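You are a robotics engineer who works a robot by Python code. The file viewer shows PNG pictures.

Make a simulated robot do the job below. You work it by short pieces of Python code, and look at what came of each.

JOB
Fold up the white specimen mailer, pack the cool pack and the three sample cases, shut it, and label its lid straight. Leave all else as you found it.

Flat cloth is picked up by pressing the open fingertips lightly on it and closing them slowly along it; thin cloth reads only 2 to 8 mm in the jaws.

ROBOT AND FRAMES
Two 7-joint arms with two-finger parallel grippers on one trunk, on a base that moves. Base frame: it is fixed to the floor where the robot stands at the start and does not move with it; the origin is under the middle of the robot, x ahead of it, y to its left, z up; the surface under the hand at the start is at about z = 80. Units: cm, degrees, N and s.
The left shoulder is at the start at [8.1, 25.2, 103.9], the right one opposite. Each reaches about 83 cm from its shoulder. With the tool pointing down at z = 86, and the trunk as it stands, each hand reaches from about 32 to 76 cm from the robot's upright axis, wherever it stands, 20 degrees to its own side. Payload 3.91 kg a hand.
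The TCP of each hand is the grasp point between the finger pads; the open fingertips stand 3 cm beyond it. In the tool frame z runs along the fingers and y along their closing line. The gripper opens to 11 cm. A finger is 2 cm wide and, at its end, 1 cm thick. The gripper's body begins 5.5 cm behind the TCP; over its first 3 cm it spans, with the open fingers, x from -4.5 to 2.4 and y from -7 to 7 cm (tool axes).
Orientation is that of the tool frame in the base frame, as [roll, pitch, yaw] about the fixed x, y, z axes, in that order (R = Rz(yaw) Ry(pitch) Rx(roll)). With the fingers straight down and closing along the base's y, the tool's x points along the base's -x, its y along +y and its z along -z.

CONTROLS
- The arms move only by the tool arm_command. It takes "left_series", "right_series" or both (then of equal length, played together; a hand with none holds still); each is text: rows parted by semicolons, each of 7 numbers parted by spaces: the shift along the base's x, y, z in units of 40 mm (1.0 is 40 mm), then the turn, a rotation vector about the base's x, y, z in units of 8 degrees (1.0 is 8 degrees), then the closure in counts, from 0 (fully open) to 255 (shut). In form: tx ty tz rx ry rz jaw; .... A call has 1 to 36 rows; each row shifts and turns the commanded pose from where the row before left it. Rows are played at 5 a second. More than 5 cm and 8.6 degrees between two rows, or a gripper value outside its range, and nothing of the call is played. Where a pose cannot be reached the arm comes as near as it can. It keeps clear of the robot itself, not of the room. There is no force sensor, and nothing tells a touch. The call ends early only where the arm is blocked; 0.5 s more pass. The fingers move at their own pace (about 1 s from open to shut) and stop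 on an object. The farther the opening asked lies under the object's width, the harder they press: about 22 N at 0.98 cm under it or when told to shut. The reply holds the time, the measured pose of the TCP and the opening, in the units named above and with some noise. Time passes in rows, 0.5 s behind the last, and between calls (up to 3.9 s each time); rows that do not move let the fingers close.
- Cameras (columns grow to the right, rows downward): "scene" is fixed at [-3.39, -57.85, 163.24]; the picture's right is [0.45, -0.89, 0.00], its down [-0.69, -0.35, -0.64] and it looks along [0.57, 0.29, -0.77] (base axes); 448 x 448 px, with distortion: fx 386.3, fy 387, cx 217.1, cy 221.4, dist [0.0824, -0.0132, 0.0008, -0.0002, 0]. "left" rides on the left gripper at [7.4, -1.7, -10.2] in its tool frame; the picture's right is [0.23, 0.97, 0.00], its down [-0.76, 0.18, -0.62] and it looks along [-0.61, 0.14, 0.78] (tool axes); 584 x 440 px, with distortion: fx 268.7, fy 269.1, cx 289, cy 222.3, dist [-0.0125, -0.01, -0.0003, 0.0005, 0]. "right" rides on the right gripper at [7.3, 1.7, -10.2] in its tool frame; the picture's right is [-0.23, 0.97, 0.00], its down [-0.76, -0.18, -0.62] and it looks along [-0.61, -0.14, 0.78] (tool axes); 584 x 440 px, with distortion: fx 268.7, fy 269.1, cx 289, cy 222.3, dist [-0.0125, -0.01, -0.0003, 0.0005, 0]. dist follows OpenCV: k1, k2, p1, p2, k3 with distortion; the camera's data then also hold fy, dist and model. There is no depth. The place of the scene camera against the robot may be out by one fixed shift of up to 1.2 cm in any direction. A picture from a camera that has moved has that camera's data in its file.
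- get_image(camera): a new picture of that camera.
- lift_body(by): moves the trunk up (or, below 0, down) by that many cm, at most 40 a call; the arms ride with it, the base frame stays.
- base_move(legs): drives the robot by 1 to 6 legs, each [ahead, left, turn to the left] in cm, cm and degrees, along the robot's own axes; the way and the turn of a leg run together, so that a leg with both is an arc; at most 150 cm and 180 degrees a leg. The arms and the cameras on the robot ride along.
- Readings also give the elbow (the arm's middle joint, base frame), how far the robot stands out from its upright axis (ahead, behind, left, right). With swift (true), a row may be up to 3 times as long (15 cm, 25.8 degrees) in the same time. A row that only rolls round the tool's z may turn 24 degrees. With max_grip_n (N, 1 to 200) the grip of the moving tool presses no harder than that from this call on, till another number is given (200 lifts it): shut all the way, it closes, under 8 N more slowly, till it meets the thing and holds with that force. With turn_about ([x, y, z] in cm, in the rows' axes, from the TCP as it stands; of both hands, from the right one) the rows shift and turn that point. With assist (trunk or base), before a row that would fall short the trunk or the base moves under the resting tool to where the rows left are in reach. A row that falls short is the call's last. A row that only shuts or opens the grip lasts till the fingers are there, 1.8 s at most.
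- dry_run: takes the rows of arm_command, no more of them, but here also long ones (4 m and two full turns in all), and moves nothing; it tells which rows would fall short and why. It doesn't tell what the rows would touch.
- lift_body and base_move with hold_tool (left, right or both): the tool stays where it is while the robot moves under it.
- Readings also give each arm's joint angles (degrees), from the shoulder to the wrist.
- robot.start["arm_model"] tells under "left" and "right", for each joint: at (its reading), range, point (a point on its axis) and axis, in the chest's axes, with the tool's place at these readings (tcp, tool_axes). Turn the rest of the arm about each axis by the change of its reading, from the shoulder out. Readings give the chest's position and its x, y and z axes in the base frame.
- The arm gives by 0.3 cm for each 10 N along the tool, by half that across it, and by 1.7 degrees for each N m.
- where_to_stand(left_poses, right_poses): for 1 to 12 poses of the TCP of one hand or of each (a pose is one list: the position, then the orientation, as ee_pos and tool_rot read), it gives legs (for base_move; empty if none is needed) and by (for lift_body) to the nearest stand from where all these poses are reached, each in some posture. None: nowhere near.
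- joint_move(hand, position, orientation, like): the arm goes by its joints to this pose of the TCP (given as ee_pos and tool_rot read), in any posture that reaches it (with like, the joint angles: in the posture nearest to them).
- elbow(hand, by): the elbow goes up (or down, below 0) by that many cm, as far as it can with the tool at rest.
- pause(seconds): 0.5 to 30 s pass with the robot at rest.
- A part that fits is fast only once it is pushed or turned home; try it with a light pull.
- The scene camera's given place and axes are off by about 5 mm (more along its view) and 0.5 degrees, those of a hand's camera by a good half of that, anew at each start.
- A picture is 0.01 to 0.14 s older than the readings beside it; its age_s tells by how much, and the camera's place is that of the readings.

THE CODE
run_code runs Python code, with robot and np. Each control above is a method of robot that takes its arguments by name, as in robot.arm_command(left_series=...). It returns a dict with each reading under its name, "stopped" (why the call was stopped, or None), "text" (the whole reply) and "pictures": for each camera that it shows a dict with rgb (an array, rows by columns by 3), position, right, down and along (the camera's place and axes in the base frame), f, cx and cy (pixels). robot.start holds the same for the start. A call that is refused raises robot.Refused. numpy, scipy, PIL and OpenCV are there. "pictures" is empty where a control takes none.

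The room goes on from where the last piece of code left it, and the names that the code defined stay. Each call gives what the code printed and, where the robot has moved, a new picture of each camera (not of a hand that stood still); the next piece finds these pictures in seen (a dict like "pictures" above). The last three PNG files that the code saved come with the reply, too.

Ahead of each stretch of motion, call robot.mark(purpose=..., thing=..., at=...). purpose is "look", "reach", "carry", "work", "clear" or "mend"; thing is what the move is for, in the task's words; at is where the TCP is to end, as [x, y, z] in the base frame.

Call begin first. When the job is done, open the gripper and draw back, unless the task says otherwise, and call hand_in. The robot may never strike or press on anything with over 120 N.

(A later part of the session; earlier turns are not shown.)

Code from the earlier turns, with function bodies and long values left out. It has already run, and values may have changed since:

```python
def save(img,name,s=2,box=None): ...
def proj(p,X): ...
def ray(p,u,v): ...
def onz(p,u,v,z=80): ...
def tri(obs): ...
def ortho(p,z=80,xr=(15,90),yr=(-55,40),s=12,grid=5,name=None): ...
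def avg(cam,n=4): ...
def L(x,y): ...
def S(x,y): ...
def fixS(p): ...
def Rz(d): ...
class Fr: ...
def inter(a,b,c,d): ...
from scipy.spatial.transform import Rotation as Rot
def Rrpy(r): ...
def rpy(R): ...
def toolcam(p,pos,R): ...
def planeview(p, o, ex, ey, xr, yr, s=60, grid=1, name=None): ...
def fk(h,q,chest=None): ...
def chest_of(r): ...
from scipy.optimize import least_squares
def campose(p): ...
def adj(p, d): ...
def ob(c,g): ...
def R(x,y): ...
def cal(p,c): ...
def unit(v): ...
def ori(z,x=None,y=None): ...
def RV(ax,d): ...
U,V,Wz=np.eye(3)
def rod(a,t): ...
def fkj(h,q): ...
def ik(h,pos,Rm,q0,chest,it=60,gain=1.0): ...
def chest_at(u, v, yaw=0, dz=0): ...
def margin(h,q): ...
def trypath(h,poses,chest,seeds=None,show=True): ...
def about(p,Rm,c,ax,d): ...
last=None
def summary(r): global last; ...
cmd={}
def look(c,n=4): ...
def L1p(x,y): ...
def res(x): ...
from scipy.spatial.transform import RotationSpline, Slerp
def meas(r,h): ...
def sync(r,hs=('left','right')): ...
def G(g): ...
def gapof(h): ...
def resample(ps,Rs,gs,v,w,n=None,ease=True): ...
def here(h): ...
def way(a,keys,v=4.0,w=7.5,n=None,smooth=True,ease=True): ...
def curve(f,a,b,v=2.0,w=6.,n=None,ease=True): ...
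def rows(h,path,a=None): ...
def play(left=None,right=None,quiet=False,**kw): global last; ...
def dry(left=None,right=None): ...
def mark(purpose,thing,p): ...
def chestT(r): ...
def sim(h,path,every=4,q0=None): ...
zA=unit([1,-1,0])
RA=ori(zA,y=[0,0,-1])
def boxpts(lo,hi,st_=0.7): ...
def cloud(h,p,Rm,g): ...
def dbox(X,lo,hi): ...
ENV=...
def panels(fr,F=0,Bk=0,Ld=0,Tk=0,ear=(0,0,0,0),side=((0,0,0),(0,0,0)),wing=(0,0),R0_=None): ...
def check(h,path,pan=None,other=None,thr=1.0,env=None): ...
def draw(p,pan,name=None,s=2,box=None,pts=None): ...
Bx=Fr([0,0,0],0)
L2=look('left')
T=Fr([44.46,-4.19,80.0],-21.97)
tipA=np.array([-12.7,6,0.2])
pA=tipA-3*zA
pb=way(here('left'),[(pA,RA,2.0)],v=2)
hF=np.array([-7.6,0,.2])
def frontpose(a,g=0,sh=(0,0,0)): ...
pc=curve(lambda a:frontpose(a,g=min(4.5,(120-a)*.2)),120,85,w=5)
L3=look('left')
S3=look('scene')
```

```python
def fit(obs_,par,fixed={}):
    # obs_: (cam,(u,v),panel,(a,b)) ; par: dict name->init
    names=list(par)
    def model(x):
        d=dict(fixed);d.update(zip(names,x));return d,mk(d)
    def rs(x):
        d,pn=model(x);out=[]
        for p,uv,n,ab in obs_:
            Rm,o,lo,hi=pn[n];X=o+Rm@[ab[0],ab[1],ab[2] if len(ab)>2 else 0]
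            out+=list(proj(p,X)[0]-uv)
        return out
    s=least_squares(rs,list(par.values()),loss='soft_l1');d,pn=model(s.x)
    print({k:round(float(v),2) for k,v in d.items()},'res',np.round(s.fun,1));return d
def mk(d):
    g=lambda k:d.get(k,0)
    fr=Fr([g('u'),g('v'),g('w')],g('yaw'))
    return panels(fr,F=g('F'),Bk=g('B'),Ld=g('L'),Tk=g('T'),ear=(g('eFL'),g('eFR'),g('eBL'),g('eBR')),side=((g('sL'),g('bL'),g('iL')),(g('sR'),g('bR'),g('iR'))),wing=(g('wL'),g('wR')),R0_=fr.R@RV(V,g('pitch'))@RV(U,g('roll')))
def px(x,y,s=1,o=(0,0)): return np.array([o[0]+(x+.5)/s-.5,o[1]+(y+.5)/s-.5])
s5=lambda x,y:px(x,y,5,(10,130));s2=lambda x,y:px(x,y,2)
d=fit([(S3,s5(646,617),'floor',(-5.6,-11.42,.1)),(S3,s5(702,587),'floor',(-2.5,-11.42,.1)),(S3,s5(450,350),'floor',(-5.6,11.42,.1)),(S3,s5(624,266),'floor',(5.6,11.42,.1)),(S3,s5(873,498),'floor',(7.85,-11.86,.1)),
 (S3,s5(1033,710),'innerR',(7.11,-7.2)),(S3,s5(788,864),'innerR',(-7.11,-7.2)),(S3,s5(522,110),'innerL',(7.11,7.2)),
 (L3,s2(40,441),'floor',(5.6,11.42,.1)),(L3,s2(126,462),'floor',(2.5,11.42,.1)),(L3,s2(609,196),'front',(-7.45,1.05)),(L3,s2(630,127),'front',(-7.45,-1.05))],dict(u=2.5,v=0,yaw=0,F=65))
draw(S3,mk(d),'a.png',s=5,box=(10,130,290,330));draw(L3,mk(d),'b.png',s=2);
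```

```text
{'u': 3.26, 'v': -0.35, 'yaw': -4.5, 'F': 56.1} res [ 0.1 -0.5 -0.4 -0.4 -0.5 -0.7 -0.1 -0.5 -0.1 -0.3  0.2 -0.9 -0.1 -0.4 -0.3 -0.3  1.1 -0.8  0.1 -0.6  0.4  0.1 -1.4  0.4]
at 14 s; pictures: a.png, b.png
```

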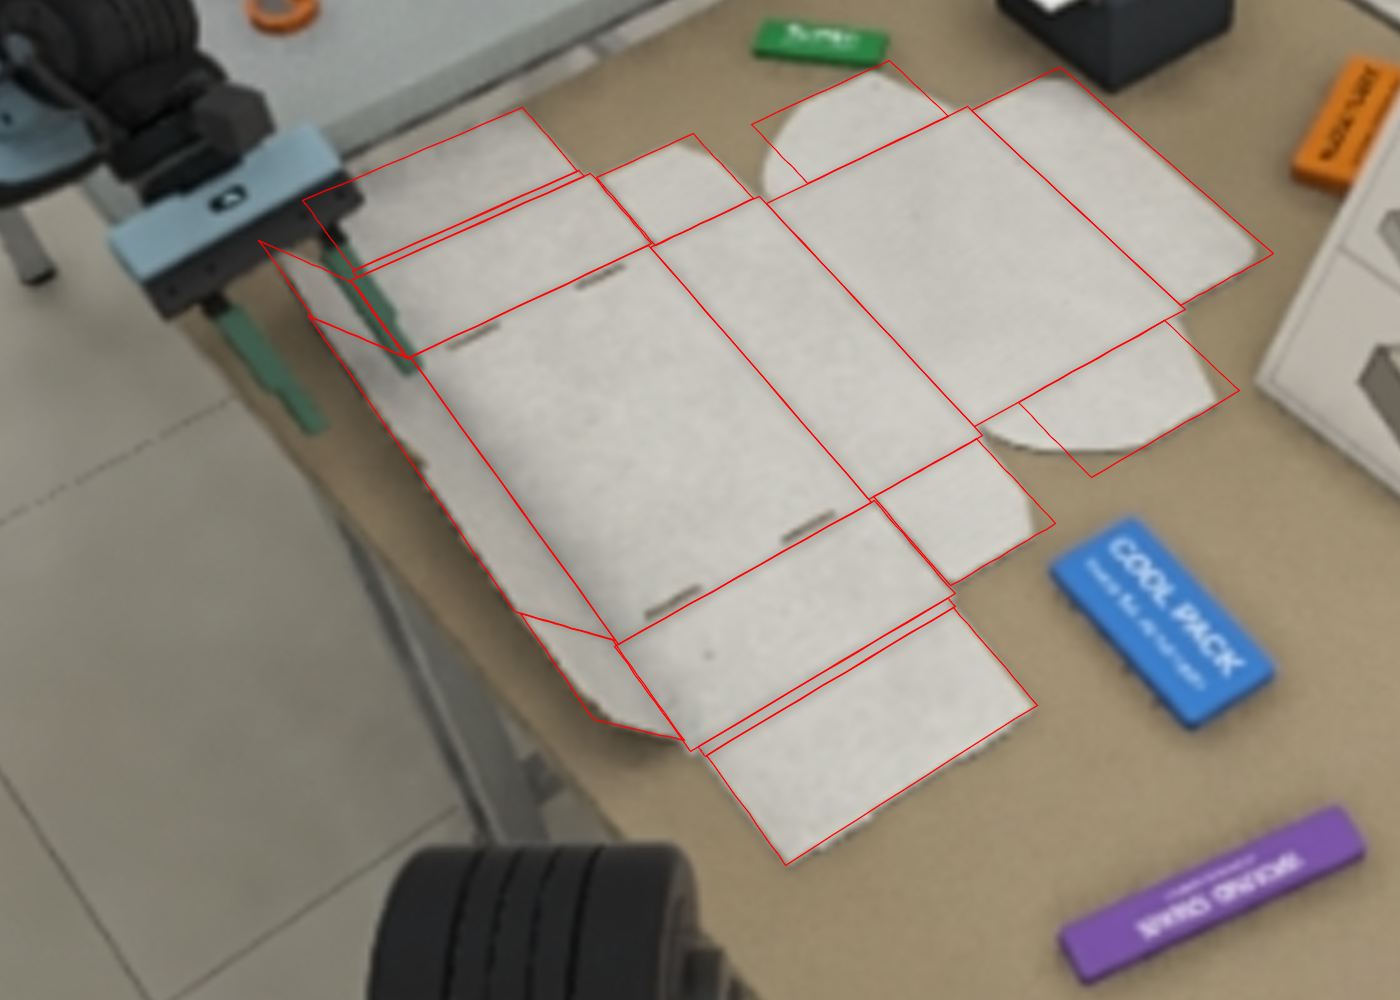

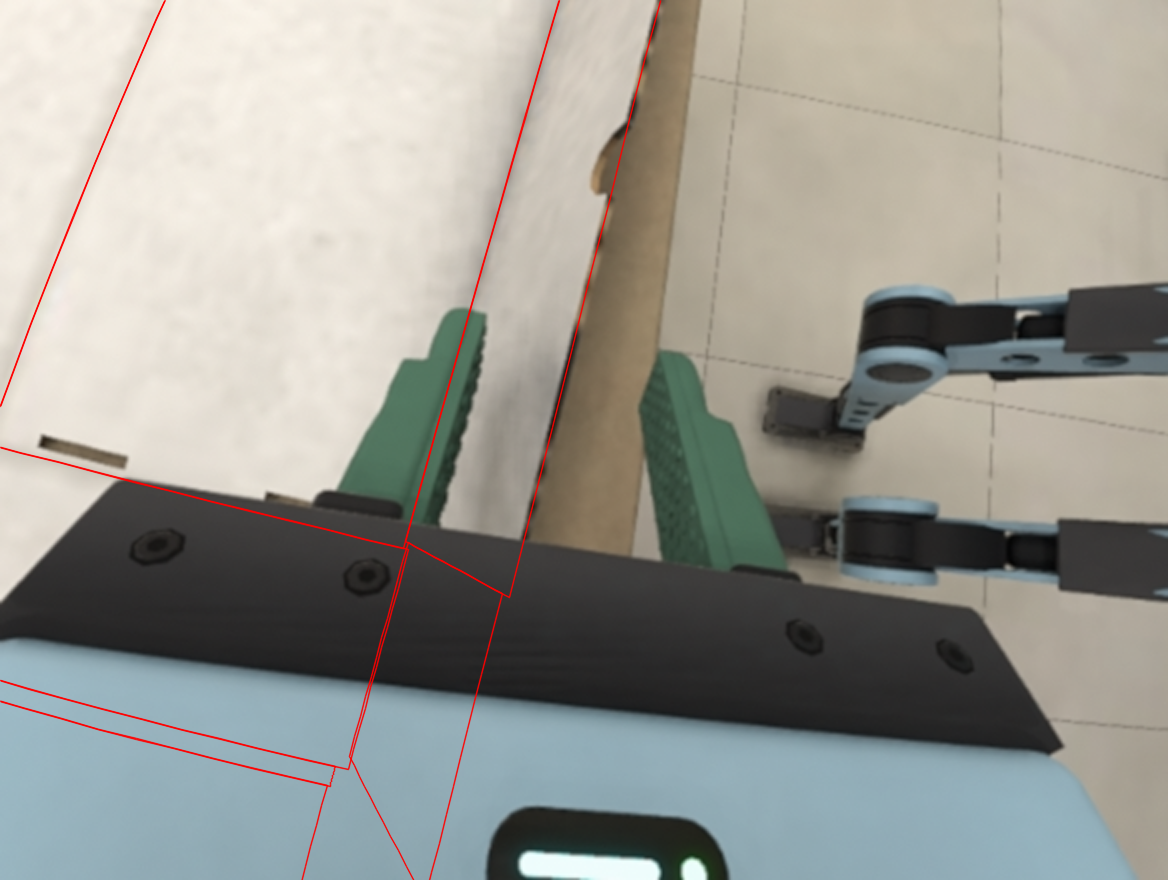

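```python
D=dict(d)
def onpanel(pn,name,loc,Rloc,g):
    Rm,o,lo,hi=pn[name];return o+Rm@np.array(loc,float),Rm@Rloc,g
locA=np.array([-4.6,6.5,0])-3*zA
def Apose(d,g=0): return onpanel(mk(d),'front',locA,RA,g)
p1=way(here('left'),[Apose(D,3.0)],v=2,w=6)
check('left',p1,mk(D),thr=.6)
def state(uf,wf,al,Fabs,v=0,yaw=0,**k):
    # front hinge at (uf,wf), floor pitch al
    c=np.array([uf,v,wf])+Rz(yaw)@RV(V,al)@[7.6,0,0]
    return dict(u=c[0],v=c[1],w=c[2],yaw=yaw,pitch=al,F=Fabs-al,**k)
k0=Apose(D);k1=Apose(state(-8,1.5,2,58));k2=Apose(state(-12.5,13,17,68,v=-1));k3=Apose(state(-15,28,38,85,v=-1.5))
p2=way(k0,[k1,k2,k3],v=3)
sim('left',p1+p2);dry(p1+p2)
```

```text
left near: {'body-fearL': '0.33@5(4-5)'}
   0 [ 76.  37. -33. 113. -95.  82. -40.] e0.0 elbow [-30.  40.   6.]
   4 [  68.   42.  -32.  120. -104.   67.  -58.] e0.0 elbow [-34.  42.   4.]
   8 [  69.   46.  -30.  134. -107.   71.  -40.] e0.0 elbow [-34.  44.   6.]
   12 [ 92.  42. -30. 131. -89.  85. -22.] e0.0 elbow [-27.  42.  13.]
   16 [116.  36. -34. 114. -70.  94. -10.] e0.0 elbow [-22.  39.  23.]
   17 [119.  36. -35. 111. -68.  94.  -9.] e0.0 elbow [-22.  39.  24.]
left min margin 9 max err 0.00
18 rows: every row is in reach
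at 14 s; pictures: scene
```

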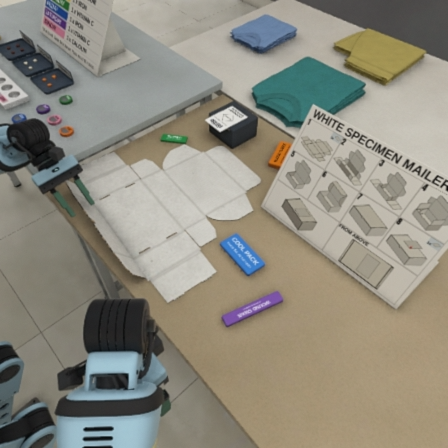

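```python
locA=np.array([-4.75,6.5,0])-3*zA
k0=Apose(D);k1=Apose(state(-8,1.5,2,58));k2=Apose(state(-12.5,13,17,68,v=-1));k3=Apose(state(-15,28,38,82,v=-1.5))
p1=way(here('left'),[Apose(D,3.0)],v=2,w=6)
mark('reach','mailer front wall',k0[0])
r=play(left=p1+[k0],quiet=True);print(r['left_finger_gap'])
mark('work','lift mailer blank to raise its back wall',k3[0])
r=play(left=way(k0,[k1,k2,k3],v=2.5))
L4=look('left');S4=look('scene');D=state(-15,28,38,82,v=-1.5);draw(S4,mk(D),'a.png',s=4,box=(0,80,280,330));
```

```text
TEXT ["left joints allow a turn about the tool's z of: [110.0, -260.0]"]
0.25
left T-pos [-15.72   7.28  34.96] z[ 0.1  -0.71 -0.7 ] x[-0.1  -0.71  0.7 ] gap 0.25 q[117.  32. -29. 112. -72.  99.  -8.] | err [0.17 0.15 0.08] 0.2deg
right T-pos [-20.56 -42.58  16.11] z[ 0. -0. -1.] x[-1.   -0.01 -0.  ] gap 10.98 q[  93.   77.  -32.  127.  102. -116.   49.] | err [ 0.   -0.01 -0.01] 0.0deg
t 20.0 stopped None robot [-57.77  -4.29] 0.2699999999999996 chest z 104.67
TEXT ["left joints allow a turn about the tool's z of: [160.0, -190.0]"]
at 20 s; pictures: scene, left, a.png
```

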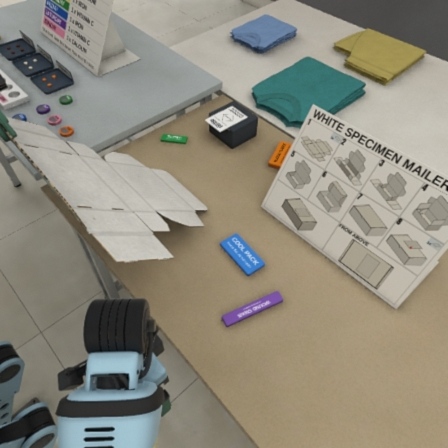

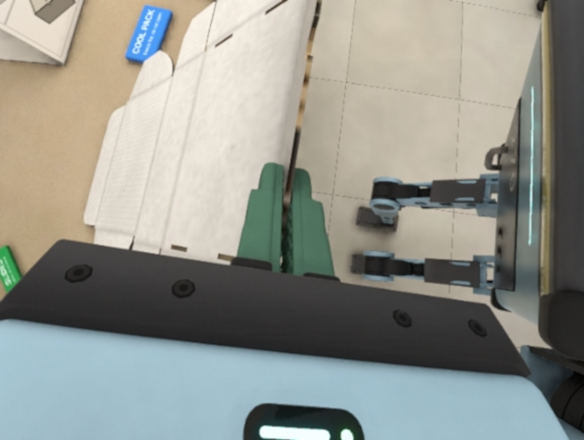

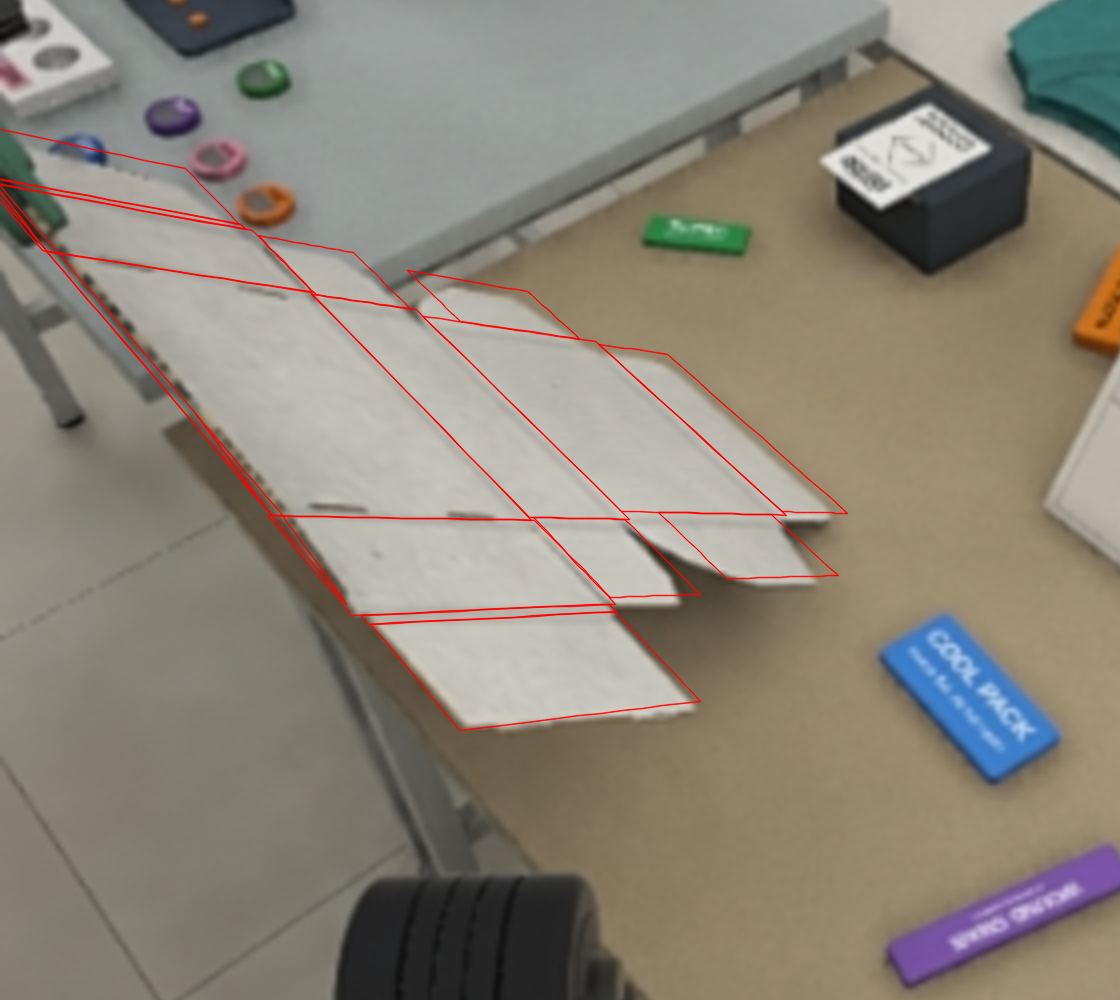

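```python
save(S4['rgb'],'a.png',7,(50,170,230,280));save(L4['rgb'],'b.png',4,(60,0,340,280))
```

```text
at 20 s; pictures: a.png, b.png
```

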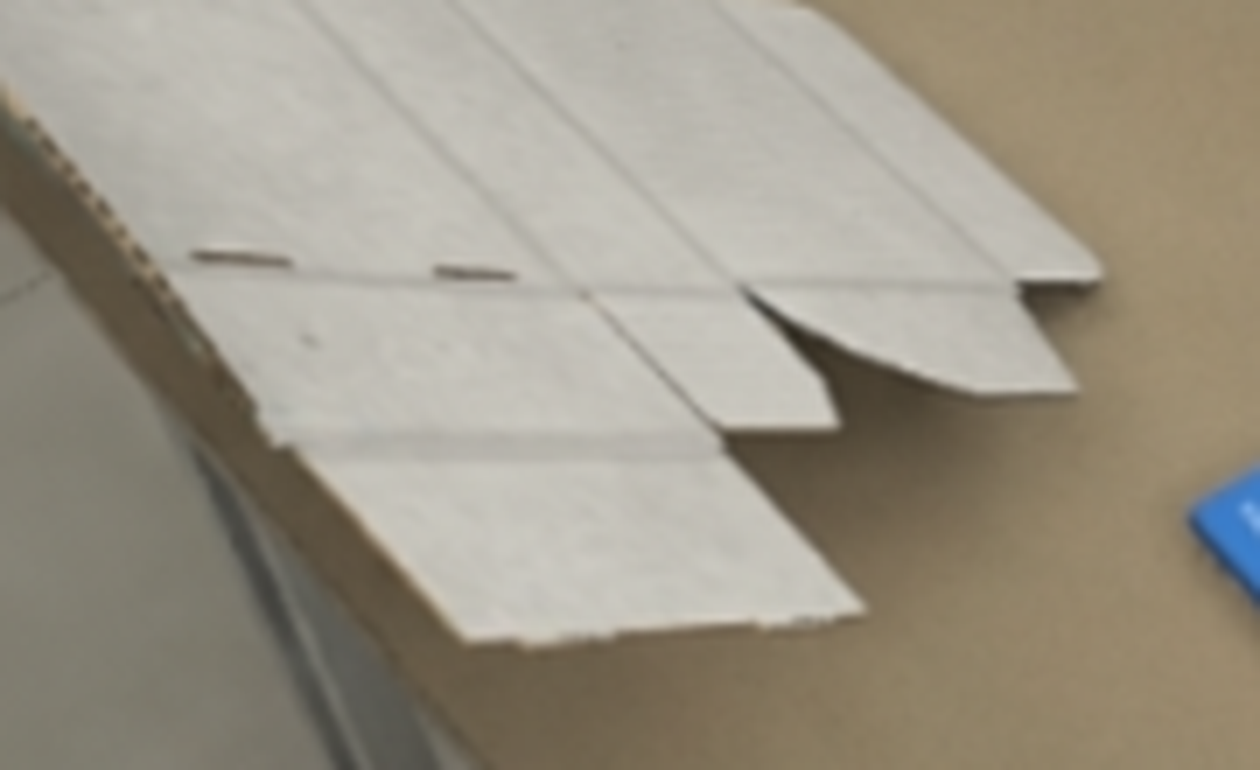

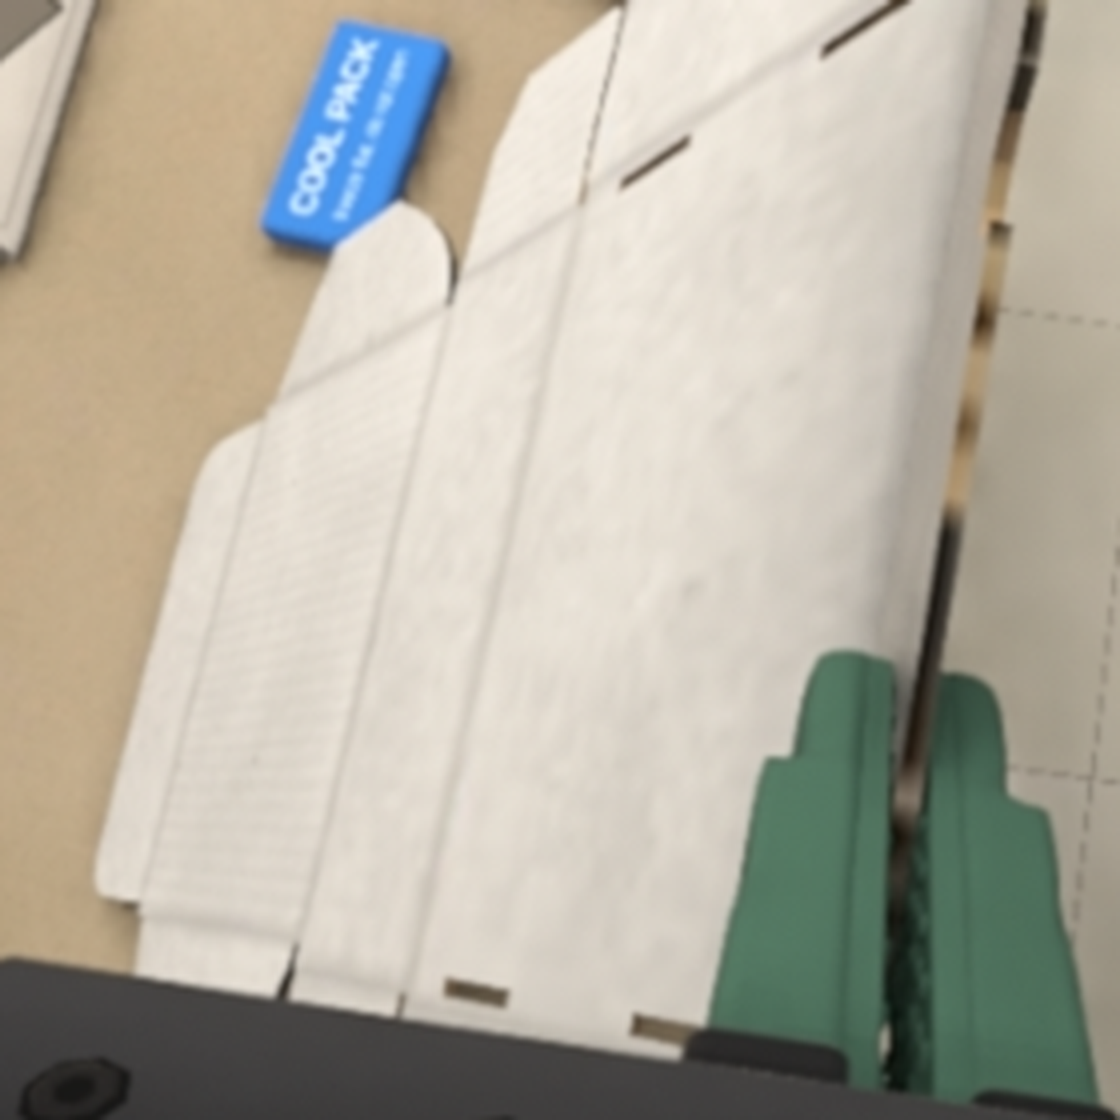

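```python
s7=lambda x,y:px(x,y,7,(50,170));s4=lambda x,y:px(x,y,4,(60,0))
o=[(S4,s7(193,257),'floor',(-5.6,-11.42,.1)),(S4,s7(291,263),'floor',(-2.5,-11.42,.1)),(S4,s7(516,277),'floor',(5.6,-11.42,.1)),(S4,s7(584,294),'floor',(7.85,-11.86,.1)),
(S4,s7(742,288),'lid',(.3,-11.1,.1)),(S4,s7(1078,391),'wingR',(12.2,-6.7)),(S4,s7(975,393),'wingR',(6.7,-6.7)),(S4,s7(868,608),'innerR',(7.11,-7.2)),(S4,s7(468,640),'innerR',(-7.11,-7.2)),(S4,s7(1019,297),'lid',(14.6,-11.2)),
(S4,px(241,287,4,(0,80)),'floor',(2.5,11.42)),(S4,px(287,297,4,(0,80)),'floor',(5.6,11.42)),
(L4,s4(823,54),'floor',(-2.5,-11.42,.1)),(L4,s4(690,140),'floor',(2.5,-11.42,.1)),(L4,s4(621,186),'floor',(5.6,-11.42,.1)),(L4,s4(445,988),'floor',(5.6,11.42,.1)),(L4,s4(508,997),'floor',(2.5,11.42,.1)),(L4,s4(633,1024),'floor',(-2.5,11.42,.1)),
(L4,s4(450,305),'lid',(.3,-11.1,.1)),(L4,s4(297,943),'lid',(.3,11.1,.1)),(L4,s4(403,200),'wingR',(6.7,-6.7)),(L4,s4(338,245),'wingR',(12.2,-6.7)),(L4,s4(140,905),'lid',(15,10.7)),(L4,s4(268,418),'lid',(15,-10.7)),(L4,s4(1010,228),'front',(-7.45,-1.05))]
D=fit(o,dict(u=D['u'],v=D['v'],w=D['w'],yaw=0,pitch=38,roll=0,B=2,L=2,F=44,wR=0,sR=0))
pn=mk(D);draw(S4,pn,'a.png',s=4,box=(0,80,280,330));draw(L4,pn,'b.png',s=2)
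print('front hinge',pn['front'][2],'lid hinge',pn['lid'][2],'tuck end',pn['tuck'][2]+pn['tuck'][0]@[7.1,0,0])
Rm,o_,_,_=pn['front'];pm,Rmm=meas(last,'left');print('grip in wall',(pm-o_)@Rm,locA,np.degrees(Rot.from_matrix(Rm.T@Rmm@RA.T).as_rotvec()))
```

```text
{'u': -8.89, 'v': -1.47, 'w': 22.97, 'yaw': -0.64, 'pitch': 39.61, 'roll': -0.46, 'B': -0.92, 'L': 2.98, 'F': 43.15, 'wR': 0.16, 'sR': 0.24} res [ -0.4  -0.1  -0.2  -0.2   0.6  -0.4   0.1  -1.2   0.3  -0.6   2.1   0.5   2.4   0.7   0.1  -0.5  -1.1   0.    0.5  -0.9  -0.2   0.8   0.4   0.5   0.1   2.9
  -0.3   1.8  -0.4   1.   -0.3  -0.6  -0.1   0.5   0.4   0.4  -0.    0.1   0.2   0.2   0.    0.   -0.1  -0.1   0.8  -0.4   0.3  -1.5   0.3 -30.2]
front hinge [ -7.45 -11.8   -0.1 ] lid hinge [  0.  -11.   -0.1] tuck end [  5.63 -10.66  -4.43]
grip in wall [-7.2   8.63 -0.19] [-6.87  8.62  0.  ] [-0.18 -0.71  0.23]
at 20 s; pictures: a.png, b.png
```

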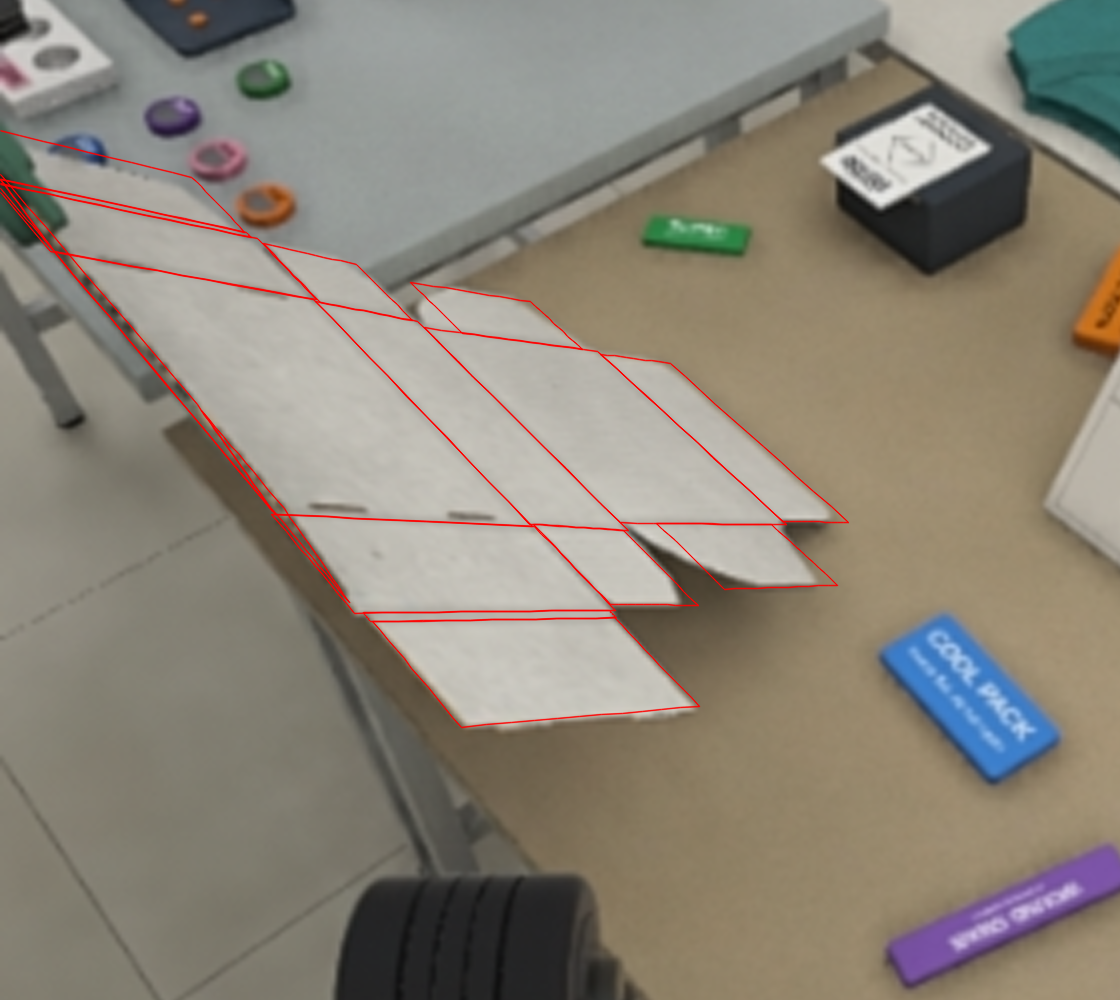

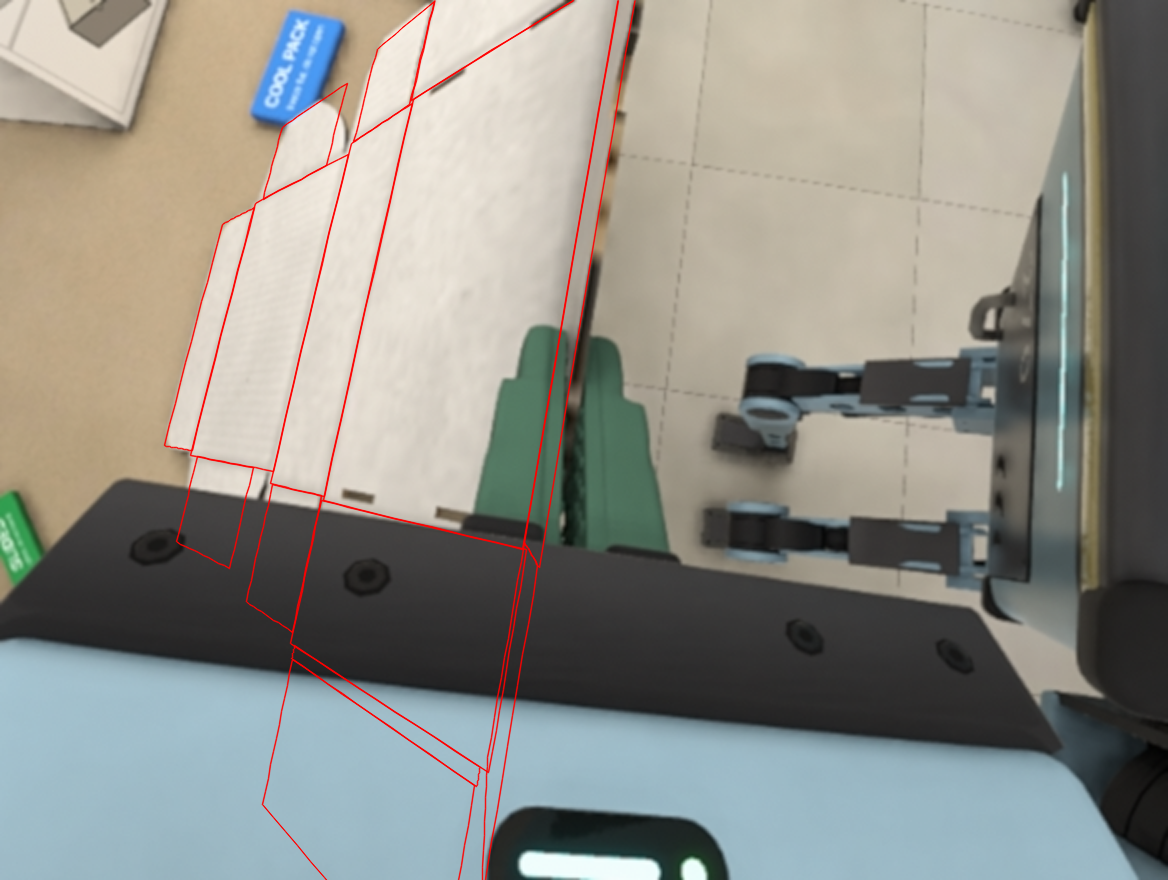

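```python
def hinge(pn,n): return pn[n][1]
print('front hinge',hinge(pn,'front'),'lid hinge',hinge(pn,'lid'),'tuck end',hinge(pn,'tuck')+pn['tuck'][0]@[7.1,0,0])
RB=ori([0,1,0],x=[1,0,0]);locB=np.array([5.8,-.8-3,0])
def Bpose(d,g=0): return onpanel(mk(d),'wingR',locB,RB,g)
locA=np.array([-7.05,8.62,-.1])
Dh=dict(D,wR=14)
gB=Bpose(Dh,4);preB=(gB[0]-7.5*gB[1][:,2],gB[1],5)
print(gB[0],gB[1])
from scipy.interpolate import PchipInterpolator as Pch
def blend(ds,ts=None):
    ks=sorted(set().union(*ds));ts=ts if ts is not None else np.arange(len(ds))
    f=Pch(ts,[[d.get(k,0) for k in ks] for d in ds]);return lambda t:dict(zip(ks,f(t)))
def st2(uf,wf,al,F,B,L=0,v=0,yaw=0,**k): return state(uf,wf,al,F+al,v=v,yaw=yaw,B=B,L=L,**k)
fh=hinge(pn,'front')
K=[Dh,st2(-14.8,21,40,48,32,6,v=-2,wR=12,yaw=-.4),st2(-14.5,11,28,52,72,10,v=-3,wR=0),st2(-14.3,4,11,54,108,6,v=-4,wR=-14),st2(-14.2,.1,0,54,130,0,v=-4,wR=-22)]
fk_=blend(K)
ts=np.linspace(0,4,31)[1:]
pA_=[Apose(fk_(t)) for t in ts];pB_=[Bpose(fk_(t)) for t in ts]
K2=[K[-1],st2(-14.2,0,0,54,150,0,v=-4,wR=-32),st2(-14.2,0,0,50,170,-10,v=-4,wR=-38)]
f2=blend(K2);t2=np.linspace(0,2,9)[1:];pB2=[Bpose(f2(t)) for t in t2]
check('left',pA_,lambda i:mk(fk_(ts[i])),other=pB_);check('right',pB_,lambda i:mk(fk_(ts[i])));check('right',pB2,lambda i:mk(f2(t2[i])))
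check('right',way(preB,[gB]),mk(D))
print([round(hinge(mk(fk_(t)),'back')[2],1) for t in ts])
sim('left',pA_,6)
for sd_ in ([[60,40,-30,70,90,-60,-150]],[[60,40,-30,70,90,-60,150]],[[60,40,-30,70,-90,60,-90]],[[60,40,-30,70,-90,60,90]]):
    print();trypath('right',[k[:2] for k in [preB,gB]+pB_[4::5]+pB2[3::4]],chestT(last),seeds=sd_)
```

```text
front hinge [-14.68  -1.41  27.89] lid hinge [ 2.73 -1.6  13.33] tuck end [20.25 -1.79 -0.14]
[  7.8  -16.34  10.61] [[ 0.79 -0.59 -0.14]
 [-0.01 -0.24  0.97]
 [-0.61 -0.77 -0.2 ]]
left near: {'finger-front': '-0.00@24(0-29)', 'body-fearL': '0.66@23(0-29)'}
right near: {'finger-lid': '0.77@29(0-29)', 'finger-wingR': '-0.10@3(0-29)', 'cam-cool': '0.88@0(0-0)'}
right near: {'finger-lid': '0.74@7(0-7)', 'finger-wingR': '-0.10@2(0-7)'}
right near: {'finger-wingR': '0.33@2(0-2)', 'cam-cool': '0.44@2(1-2)'}
[np.float64(17.4), np.float64(16.5), np.float64(15.6), np.float64(14.7), np.float64(13.8), np.float64(12.8), np.float64(11.8), np.float64(10.8), np.float64(9.7), np.float64(8.6), np.float64(7.5), np.float64(6.5), np.float64(5.5), np.float64(4.6), np.float64(4.0), np.float64(3.4), np.float64(2.9), np.float64(2.5), np.float64(2.1), np.float64(1.8), np.float64(1.5), np.float64(1.3), np.float64(1.1), np.float64(0.9), np.float64(0.7), np.float64(0.6), np.float64(0.4), np.float64(0.3), np.float64(0.2), np.float64(0.2)]
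   0 [116.  34. -31. 112. -71.  97.  -9.] e0.0 elbow [-21.  38.  22.]
   6 [113.  40. -39. 116. -69.  88. -12.] e0.0 elbow [-23.  41.  21.]
   12 [104.  46. -45. 126. -78.  77. -16.] e0.0 elbow [-26.  44.  17.]
   18 [ 95.  51. -51. 136. -96.  67. -19.] e0.0 elbow [-29.  45.  14.]
   24 [  85.   54.  -55.  143. -117.   58.  -20.] e0.0 elbow [-32.  46.  11.]
   29 [  78.   55.  -57.  144. -131.   54.  -22.] e1.2 elbow [-34.  47.   9.]
left min margin 0 max err 1.20

   [ 103.   21.  -31.   33.  116. -101. -136.] err 0.00 elbow [-19. -39.  15.]
   [  96.   17.  -30.   47.  114.  -92. -130.] err 0.00 elbow [-20. -38.  11.]
   [  96.   16.  -26.   46.  108.  -89. -152.] err 0.00 elbow [-20. -37.  11.]
   [  91.   14.  -14.   53.  100.  -87. -172.] err 1.70 elbow [-21. -36.   8.]
   [  86.    8.    1.   59.   97.  -94. -172.] err 14.32 elbow [-22. -34.   6.]
   [  83.    4.    9.   67.   96. -108. -172.] err 24.09 elbow [-23. -32.   4.]
   [  78.    3.   10.   77.   95. -115. -172.] err 30.81 elbow [-24. -31.   2.]
   [  75.    3.    8.   82.   96. -115. -172.] err 35.69 elbow [-26. -32.   1.]
   [  76.    7.   -0.   83.   97. -115. -172.] err 42.41 elbow [-25. -33.   1.]
   [  73.   13.  -10.   93.   92. -115. -172.] err 44.47 elbow [-27. -36.   0.]

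   [117.  25. -93.  28. 164. -95. 172.] err 13.37 elbow [-19. -41.  20.]
   [118.  24. -98.  40. 164. -84. 172.] err 14.40 elbow [-18. -40.  20.]
   [117.  27. -94.  44. 164. -75. 172.] err 7.16 elbow [-19. -42.  20.]
   [105.  30. -67.  53. 149. -68. 170.] err 0.00 elbow [-21. -44.  15.]
   [ 94.  28. -43.  59. 138. -74. 137.] err 0.00 elbow [-22. -43.  10.]
   [ 87.  27. -30.  68. 130. -85. 110.] err 0.00 elbow [-24. -43.   7.]
   [ 81.  29. -26.  80. 125. -90.  91.] err 0.00 elbow [-26. -44.   5.]
   [ 77.  33. -27.  89. 121. -89.  79.] err 0.00 elbow [-28. -46.   5.]
   [ 77.  38. -32. 100. 113. -88.  65.] err 0.00 elbow [-29. -49.   5.]
   [ 76.  42. -36. 106. 107. -84.  59.] err 0.00 elbow [-30. -50.   6.]

   [106.  24. -49.  33. -48.  96.  41.] err 0.00 elbow [-19. -41.  16.]
   [101.  23. -52.  47. -47.  84.  45.] err 0.00 elbow [-20. -40.  13.]
   [102.  23. -50.  46. -49.  80.  23.] err 0.00 elbow [-20. -40.  13.]
   [ 98.  25. -45.  53. -51.  74.  -3.] err 0.00 elbow [-21. -42.  12.]
   [ 92.  26. -36.  59. -48.  76. -41.] err 0.00 elbow [-22. -42.   9.]
   [ 88.  28. -33.  68. -47.  84. -71.] err 0.00 elbow [-24. -44.   8.]
   [ 84.  33. -33.  80. -49.  86. -92.] err 0.00 elbow [-26. -46.   7.]
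   [  81.   38.  -35.   89.  -53.   84. -105.] err 0.00 elbow [-28. -48.   7.]
   [  81.   42.  -39.  100.  -62.   83. -117.] err 0.00 elbow [-29. -50.   8.]
   [  80.   45.  -42.  106.  -70.   79. -123.] err 0.00 elbow [-30. -51.   8.]

   [106.  24. -49.  33. -48.  97.  41.] err 0.00 elbow [-19. -41.  16.]
   [101.  23. -52.  47. -47.  85.  45.] err 0.00 elbow [-20. -40.  13.]
   [102.  23. -50.  46. -50.  81.  23.] err 0.00 elbow [-20. -40.  13.]
   [ 98.  25. -45.  53. -51.  74.  -3.] err 0.00 elbow [-21. -42.  12.]
   [ 92.  26. -36.  59. -48.  76. -41.] err 0.00 elbow [-22. -42.   9.]
   [ 87.  28. -33.  68. -47.  84. -71.] err 0.00 elbow [-24. -44.   8.]
   [ 84.  33. -33.  80. -49.  86. -92.] err 0.00 elbow [-26. -46.   7.]
   [  81.   38.  -35.   89.  -53.   84. -105.] err 0.00 elbow [-28. -48.   7.]
   [  81.   42.  -39.  100.  -62.   83. -117.] err 0.00 elbow [-29. -50.   7.]
   [  80.   45.  -42.  106.  -70.   79. -123.] err 0.00 elbow [-30. -51.   8.]
at 20 s; pictures: none, as the robot has not moved
```

```python
RB=ori([0,1,0],x=[-1,0,0])
Dh=dict(D,wR=6)
gB=Bpose(Dh,3.5);preB=(gB[0]-7.5*gB[1][:,2],gB[1],4.5)
K=[Dh,st2(-14.5,21,40,48,32,6,v=-2,wR=4,yaw=-.4),st2(-14,11,28,54,72,10,v=-3,wR=-4),st2(-13.6,4,11,60,108,5,v=-4,wR=-16),st2(-13.5,.1,0,63,128,-2,v=-4,wR=-24)]
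fk_=blend(K)
pA_=[Apose(fk_(t)) for t in ts];pB_=[Bpose(fk_(t)) for t in ts]
K2=[K[-1],st2(-13.5,0,0,54,150,-2,v=-4,wR=-32),st2(-13.5,0,0,50,170,-10,v=-4,wR=-38)]
f2=blend(K2);pB2=[Bpose(f2(t)) for t in t2]
check('left',pA_,lambda i:mk(fk_(ts[i])),other=pB_,thr=2);check('right',pB_,lambda i:mk(fk_(ts[i])),thr=2);check('right',pB2,lambda i:mk(f2(t2[i])),thr=2)
sl=Slerp([0,1],Rot.from_matrix([cmd['right'][1],preB[1]]))
pr=way(here('right'),[([-5,-36,14],sl(.55).as_matrix(),7),preB])
pin=way(preB,[gB],v=2)
check('right',pr+pin,mk(D),thr=2)
sim('left',pA_,6);sim('right',pr+pin+pB_+pB2,5)
dry(left=[here('left')]*len(pr+pin)+pA_,right=pr+pin+pB_+pB2)
```

```text
left near: {'finger-front': '-0.00@25(0-29)', 'finger-fearL': '1.23@28(0-29)', 'body-fearL': '0.66@1(0-29)'}
right near: {'finger-lid': '0.76@29(0-29)', 'finger-wingR': '-0.10@4(0-29)', 'body-cool': '0.68@5(3-8)'}
right near: {'finger-lid': '0.74@7(0-7)', 'finger-wingR': '-0.10@3(0-7)'}
right near: {'finger-wingR': '0.98@18(14-18)', 'finger-lid': '1.83@18(18-18)'}
   0 [116.  34. -31. 112. -71.  97.  -9.] e0.0 elbow [-21.  38.  22.]
   6 [113.  40. -40. 115. -69.  88. -12.] e0.0 elbow [-23.  41.  21.]
   12 [104.  45. -46. 124. -77.  78. -17.] e0.0 elbow [-26.  43.  17.]
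   18 [ 96.  49. -51. 132. -92.  68. -20.] e0.0 elbow [-29.  45.  14.]
   24 [  88.   52.  -55.  137. -107.   60.  -22.] e0.0 elbow [-31.  46.  12.]
   29 [  84.   54.  -57.  140. -117.   56.  -23.] e0.0 elbow [-33.  46.  11.]
left min margin 4 max err 0.00
   0 [  96.   77.  -36.  124.  103. -114.   49.] e0.0 elbow [-40. -61.  21.]
   5 [ 101.   63.  -48.   93.  117. -102.   47.] e0.0 elbow [-33. -58.  19.]
   10 [ 98.  43. -47.  64. 131. -92.  46.] e0.0 elbow [-26. -50.  14.]
   15 [ 94.  26. -39.  50. 131. -85.  45.] e0.0 elbow [-22. -42.  10.]
   20 [ 93.  21. -35.  50. 123. -82.  39.] e0.0 elbow [-21. -39.   9.]
   25 [ 94.  17. -29.  45. 118. -84.  13.] e0.0 elbow [-21. -38.  10.]
   30 [ 93.  16. -22.  44. 116. -86. -21.] e0.0 elbow [-20. -37.   9.]
   35 [ 89.  16. -17.  54. 117. -92. -52.] e0.0 elbow [-22. -38.   8.]
   40 [ 84.  20. -16.  68. 118. -98. -76.] e0.0 elbow [-23. -40.   6.]
   45 [ 80.  24. -20.  79. 118. -98. -91.] e0.0 elbow [-25. -42.   4.]
   50 [  78.   30.  -25.   90.  115.  -96. -106.] e0.0 elbow [-27. -45.   4.]
   55 [  74.   37.  -30.  103.  105.  -89. -119.] e0.0 elbow [-30. -48.   4.]
   56 [  74.   38.  -31.  104.  104.  -88. -121.] e0.0 elbow [-30. -48.   4.]
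right min margin 1 max err 0.00
57 rows: every row is in reach
at 20 s; pictures: scene
```

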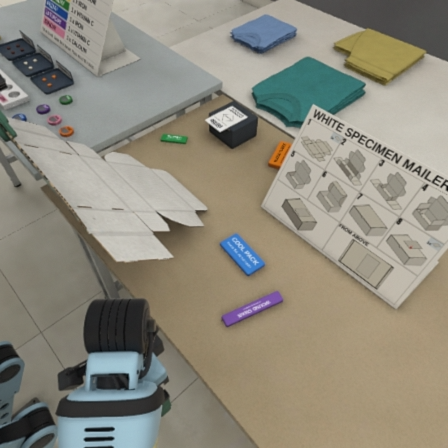

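```python
def armcloud(h,q,ch):
    pos,Rm,pts=fk(h,q,ch);w_=pts[5];ax=unit(pts[4]-w_);out=[]
    for s,rad in((4,5.2),(8,6.6),(11,6.7),(14,6.2),(18,5),(22,4.2),(26,4.2)): out.append((w_+ax*s,rad))
    out.append((pts[3],6.))
    for t in(.25,.5,.75): out.append((pts[3]+(pts[1]-pts[3])*t,5.5))
    return out
def checkarm(h,path,pan=None,thr=2,q0=None,env=None):
    q=np.array(q0 if q0 is not None else last[h+'_joint angles'],float);ch=chestT(last);out={}
    for i,(p,Rm,g) in enumerate(path):
        q,e,ps=ik(h,p,Rm,q,ch,it=9,gain=.5);cl=armcloud(h,q,ch);X=np.array([c[0] for c in cl]);rad=np.array([c[1] for c in cl])
        pn=pan(i) if callable(pan) else pan
        ds={n:(dbox(X,*b)-rad).min() for n,b in (env or ENV).items()}
        for n,(Rr,o,lo,hi) in (pn or {}).items(): ds[n]=(dbox((X-o)@Rr,lo,hi)-rad).min()
        for n,d in ds.items():
            if d<thr and d<out.get(n,[9])[0]: out[n]=(d,i)
    print(h,'arm near:',{k:'%.1f@%d'%v for k,v in out.items()})
locB=np.array([6.3,-2.0-3,0])
Dh=dict(D,wR=9);K[0]=Dh;K[1]['wR']=9;fk_=blend(K)
gB=Bpose(Dh,3.5);preB=(gB[0]-6.5*gB[1][:,2],gB[1],4.5)
sl=Slerp([0,1],Rot.from_matrix([cmd['right'][1],preB[1]]))
pr=way(here('right'),[([-5,-37,15],sl(.55).as_matrix(),7),preB]);pin=way(preB,[gB],v=2)
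pB_=[Bpose(fk_(t)) for t in ts]
n0=len(pr+pin)
checkarm('right',pr+pin+pB_,lambda i:mk(D if i<n0 else fk_(ts[i-n0])));check('right',pr+pin,mk(D))
mark('reach','mailer lid wing',preB[0])
r=play(right=pr);print(T.l(r['right_elbow']))
R5=look('right');draw(R5,mk(D),'a.png');
```

```text
right arm near: {'swab': '2.0@31'}
right near: {'finger-wingR': '0.63@17(14-17)'}
left T-pos [-15.72   7.24  34.93] z[ 0.1  -0.71 -0.7 ] x[-0.1 -0.7  0.7] gap 0.25 q[116.  32. -29. 112. -72.  99.  -8.] | err [0.17 0.12 0.05] 0.3deg
right T-pos [  8.6  -24.05  10.99] z[-0.09  0.99 -0.13] x[-0.79  0.    0.61] gap 4.48 q[ 99.  25. -40.  39. 129. -94.  42.] | err [-0.08 -0.04 -0.06] 0.3deg
t 23.5 stopped None robot [-57.77  -4.29] 0.2699999999999996 chest z 105.0
TEXT ["right joints allow a turn about the tool's z of: [140.0, -210.0]"]
[-20.49 -41.83  12.88]
at 24 s; pictures: scene, right, a.png
```

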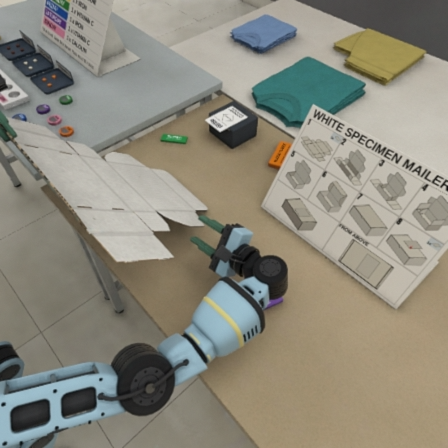

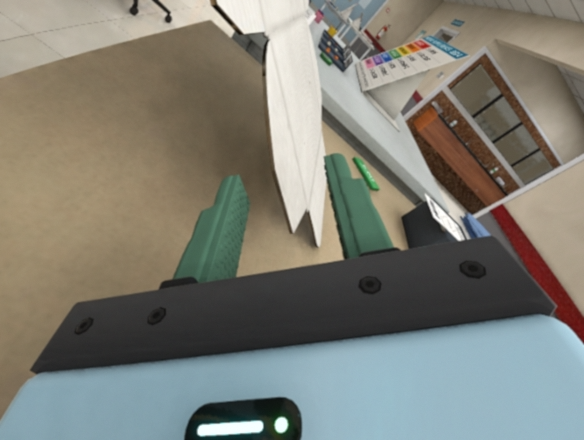

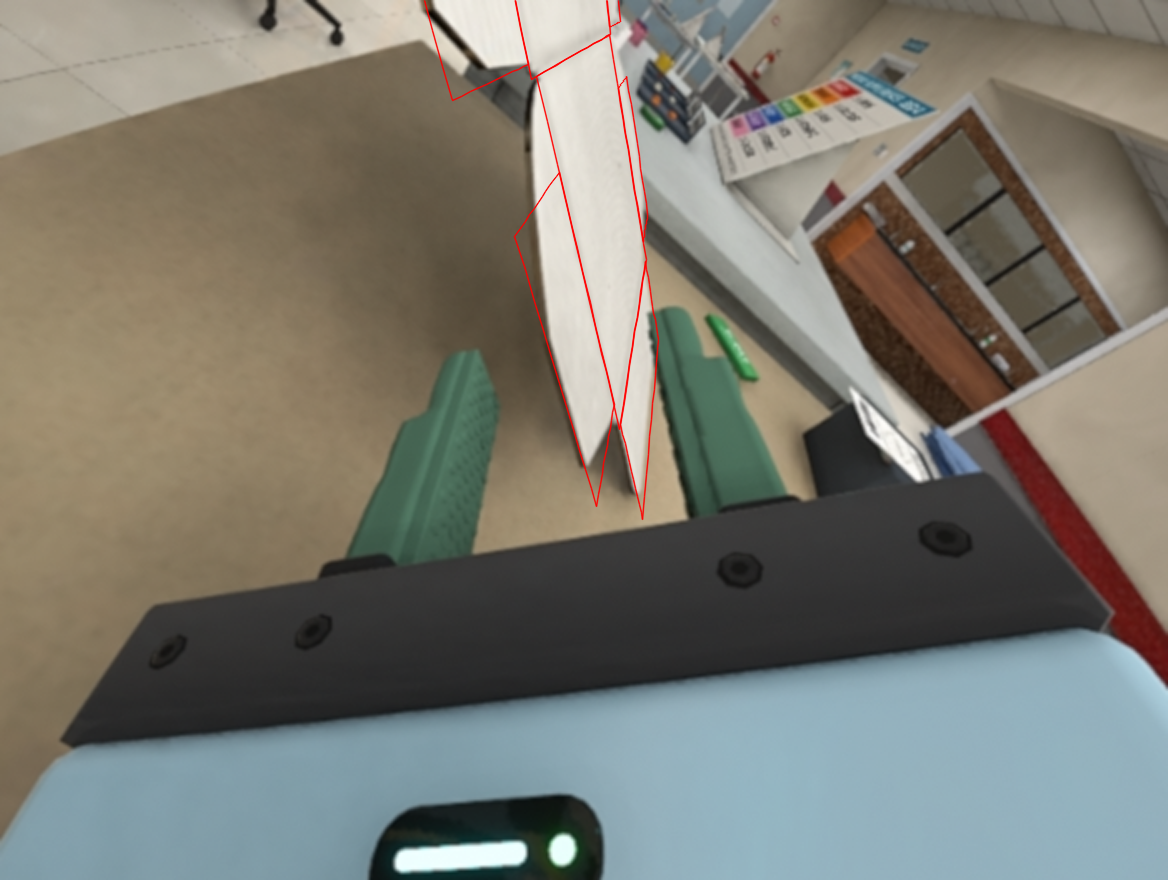

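```python
mark('reach','mailer lid wing',gB[0])
r=play(right=pin+[(gB[0],gB[1],0)],quiet=True);print('gap',r['right_finger_gap'],meas(r,'right')[0]-gB[0])
# left grip as really commanded, in the fitted wall frame
Rm,o_,_,_=mk(D)['front'];locA=(cmd['left'][0]-o_)@Rm;RA2=Rm.T@cmd['left'][1];print(locA)
def Apose(d,g=0): return onpanel(mk(d),'front',locA,RA2,g)
K=[Dh,st2(-14.6,26.5,42,58,12,11,v=-1.5,wR=9,yaw=-.6,roll=-.4),st2(-14.4,21,41,62,38,13,v=-2,wR=7,yaw=-.4,roll=-.2),st2(-14,11,28,62,74,12,v=-3,wR=-4),st2(-13.6,4,11,62,108,5,v=-4,wR=-16),st2(-13.5,.1,0,63,128,-2,v=-4,wR=-24)]
fk_=blend(K,[0,.5,1.2,2.2,3.2,4])
ts=np.linspace(0,4,35)[1:]
pA_=[Apose(fk_(t)) for t in ts];pB_=[Bpose(fk_(t)) for t in ts]
def steps(h,p): 
    a=[here(h)]+p;return max(np.linalg.norm(a[i+1][0]-a[i][0]) for i in range(len(p))),max(np.degrees(Rot.from_matrix(a[i+1][1]@a[i][1].T).magnitude()) for i in range(len(p)))
print(steps('left',pA_),steps('right',pB_))
check('right',pB_,lambda i:mk(fk_(ts[i])),other=pA_);checkarm('right',pB_,lambda i:mk(fk_(ts[i])));dry(pA_,pB_)
```

```text
TEXT ["right joints allow a turn about the tool's z of: [140.0, -220.0]"]
gap 0.22 [ 0.06 -0.11 -0.03]
[-7.15  8.48 -0.36]
(np.float64(1.2782073806816614), np.float64(5.441574302704812)) (np.float64(1.0078533664061566), np.float64(6.193914753548285))
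right near: {'finger-wingR': '-0.10@0(0-33)'}
right arm near: {}
34 rows: every row is in reach
at 26 s; pictures: scene, right
```

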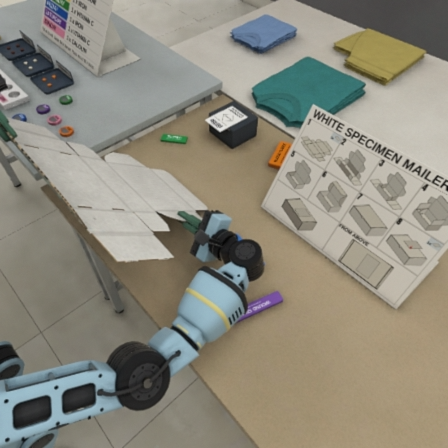

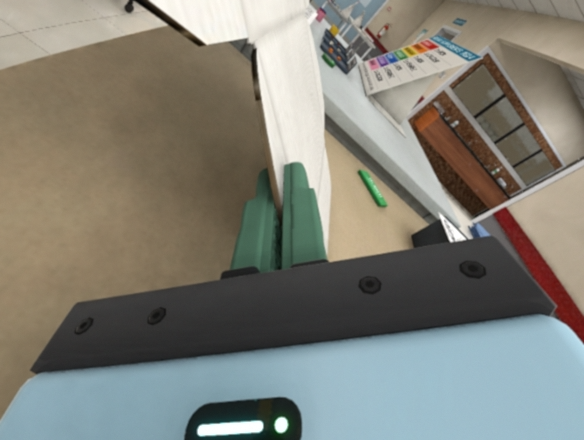

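```python
mark('work','fold back wall',pB_[-1][0])
r=play(left=pA_[:17],right=pB_[:17])
Dn=fk_(ts[16]);S5=look('scene');R5=look('right');draw(S5,mk(Dn),'a.png',s=4,box=(0,80,280,330));draw(R5,mk(Dn),'b.png');
```

```text
left T-pos [-13.98   5.7   20.12] z[-0.04 -0.71 -0.71] x[ 0.03 -0.71  0.71] gap 0.25 q[ 97.  38. -38. 118. -77.  88. -14.] | err [0.01 0.02 0.08] 0.7deg
right T-pos [  9.43 -18.96  14.13] z[-0.    1.    0.01] x[-0.66  0.01 -0.75] gap 0.24 q[ 93.  20. -27.  48. 124. -85. -37.] | err [ 0.06 -0.16  0.12] 1.1deg
t 29.5 stopped None robot [-57.77  -4.29] 0.2699999999999996 chest z 105.1
TEXT ["left joints allow a turn about the tool's z of: [160.0, -190.0]", "right joints allow a turn about the tool's z of: [220.0, -140.0]"]
at 29 s; pictures: scene, right, left, a.png, b.png
```

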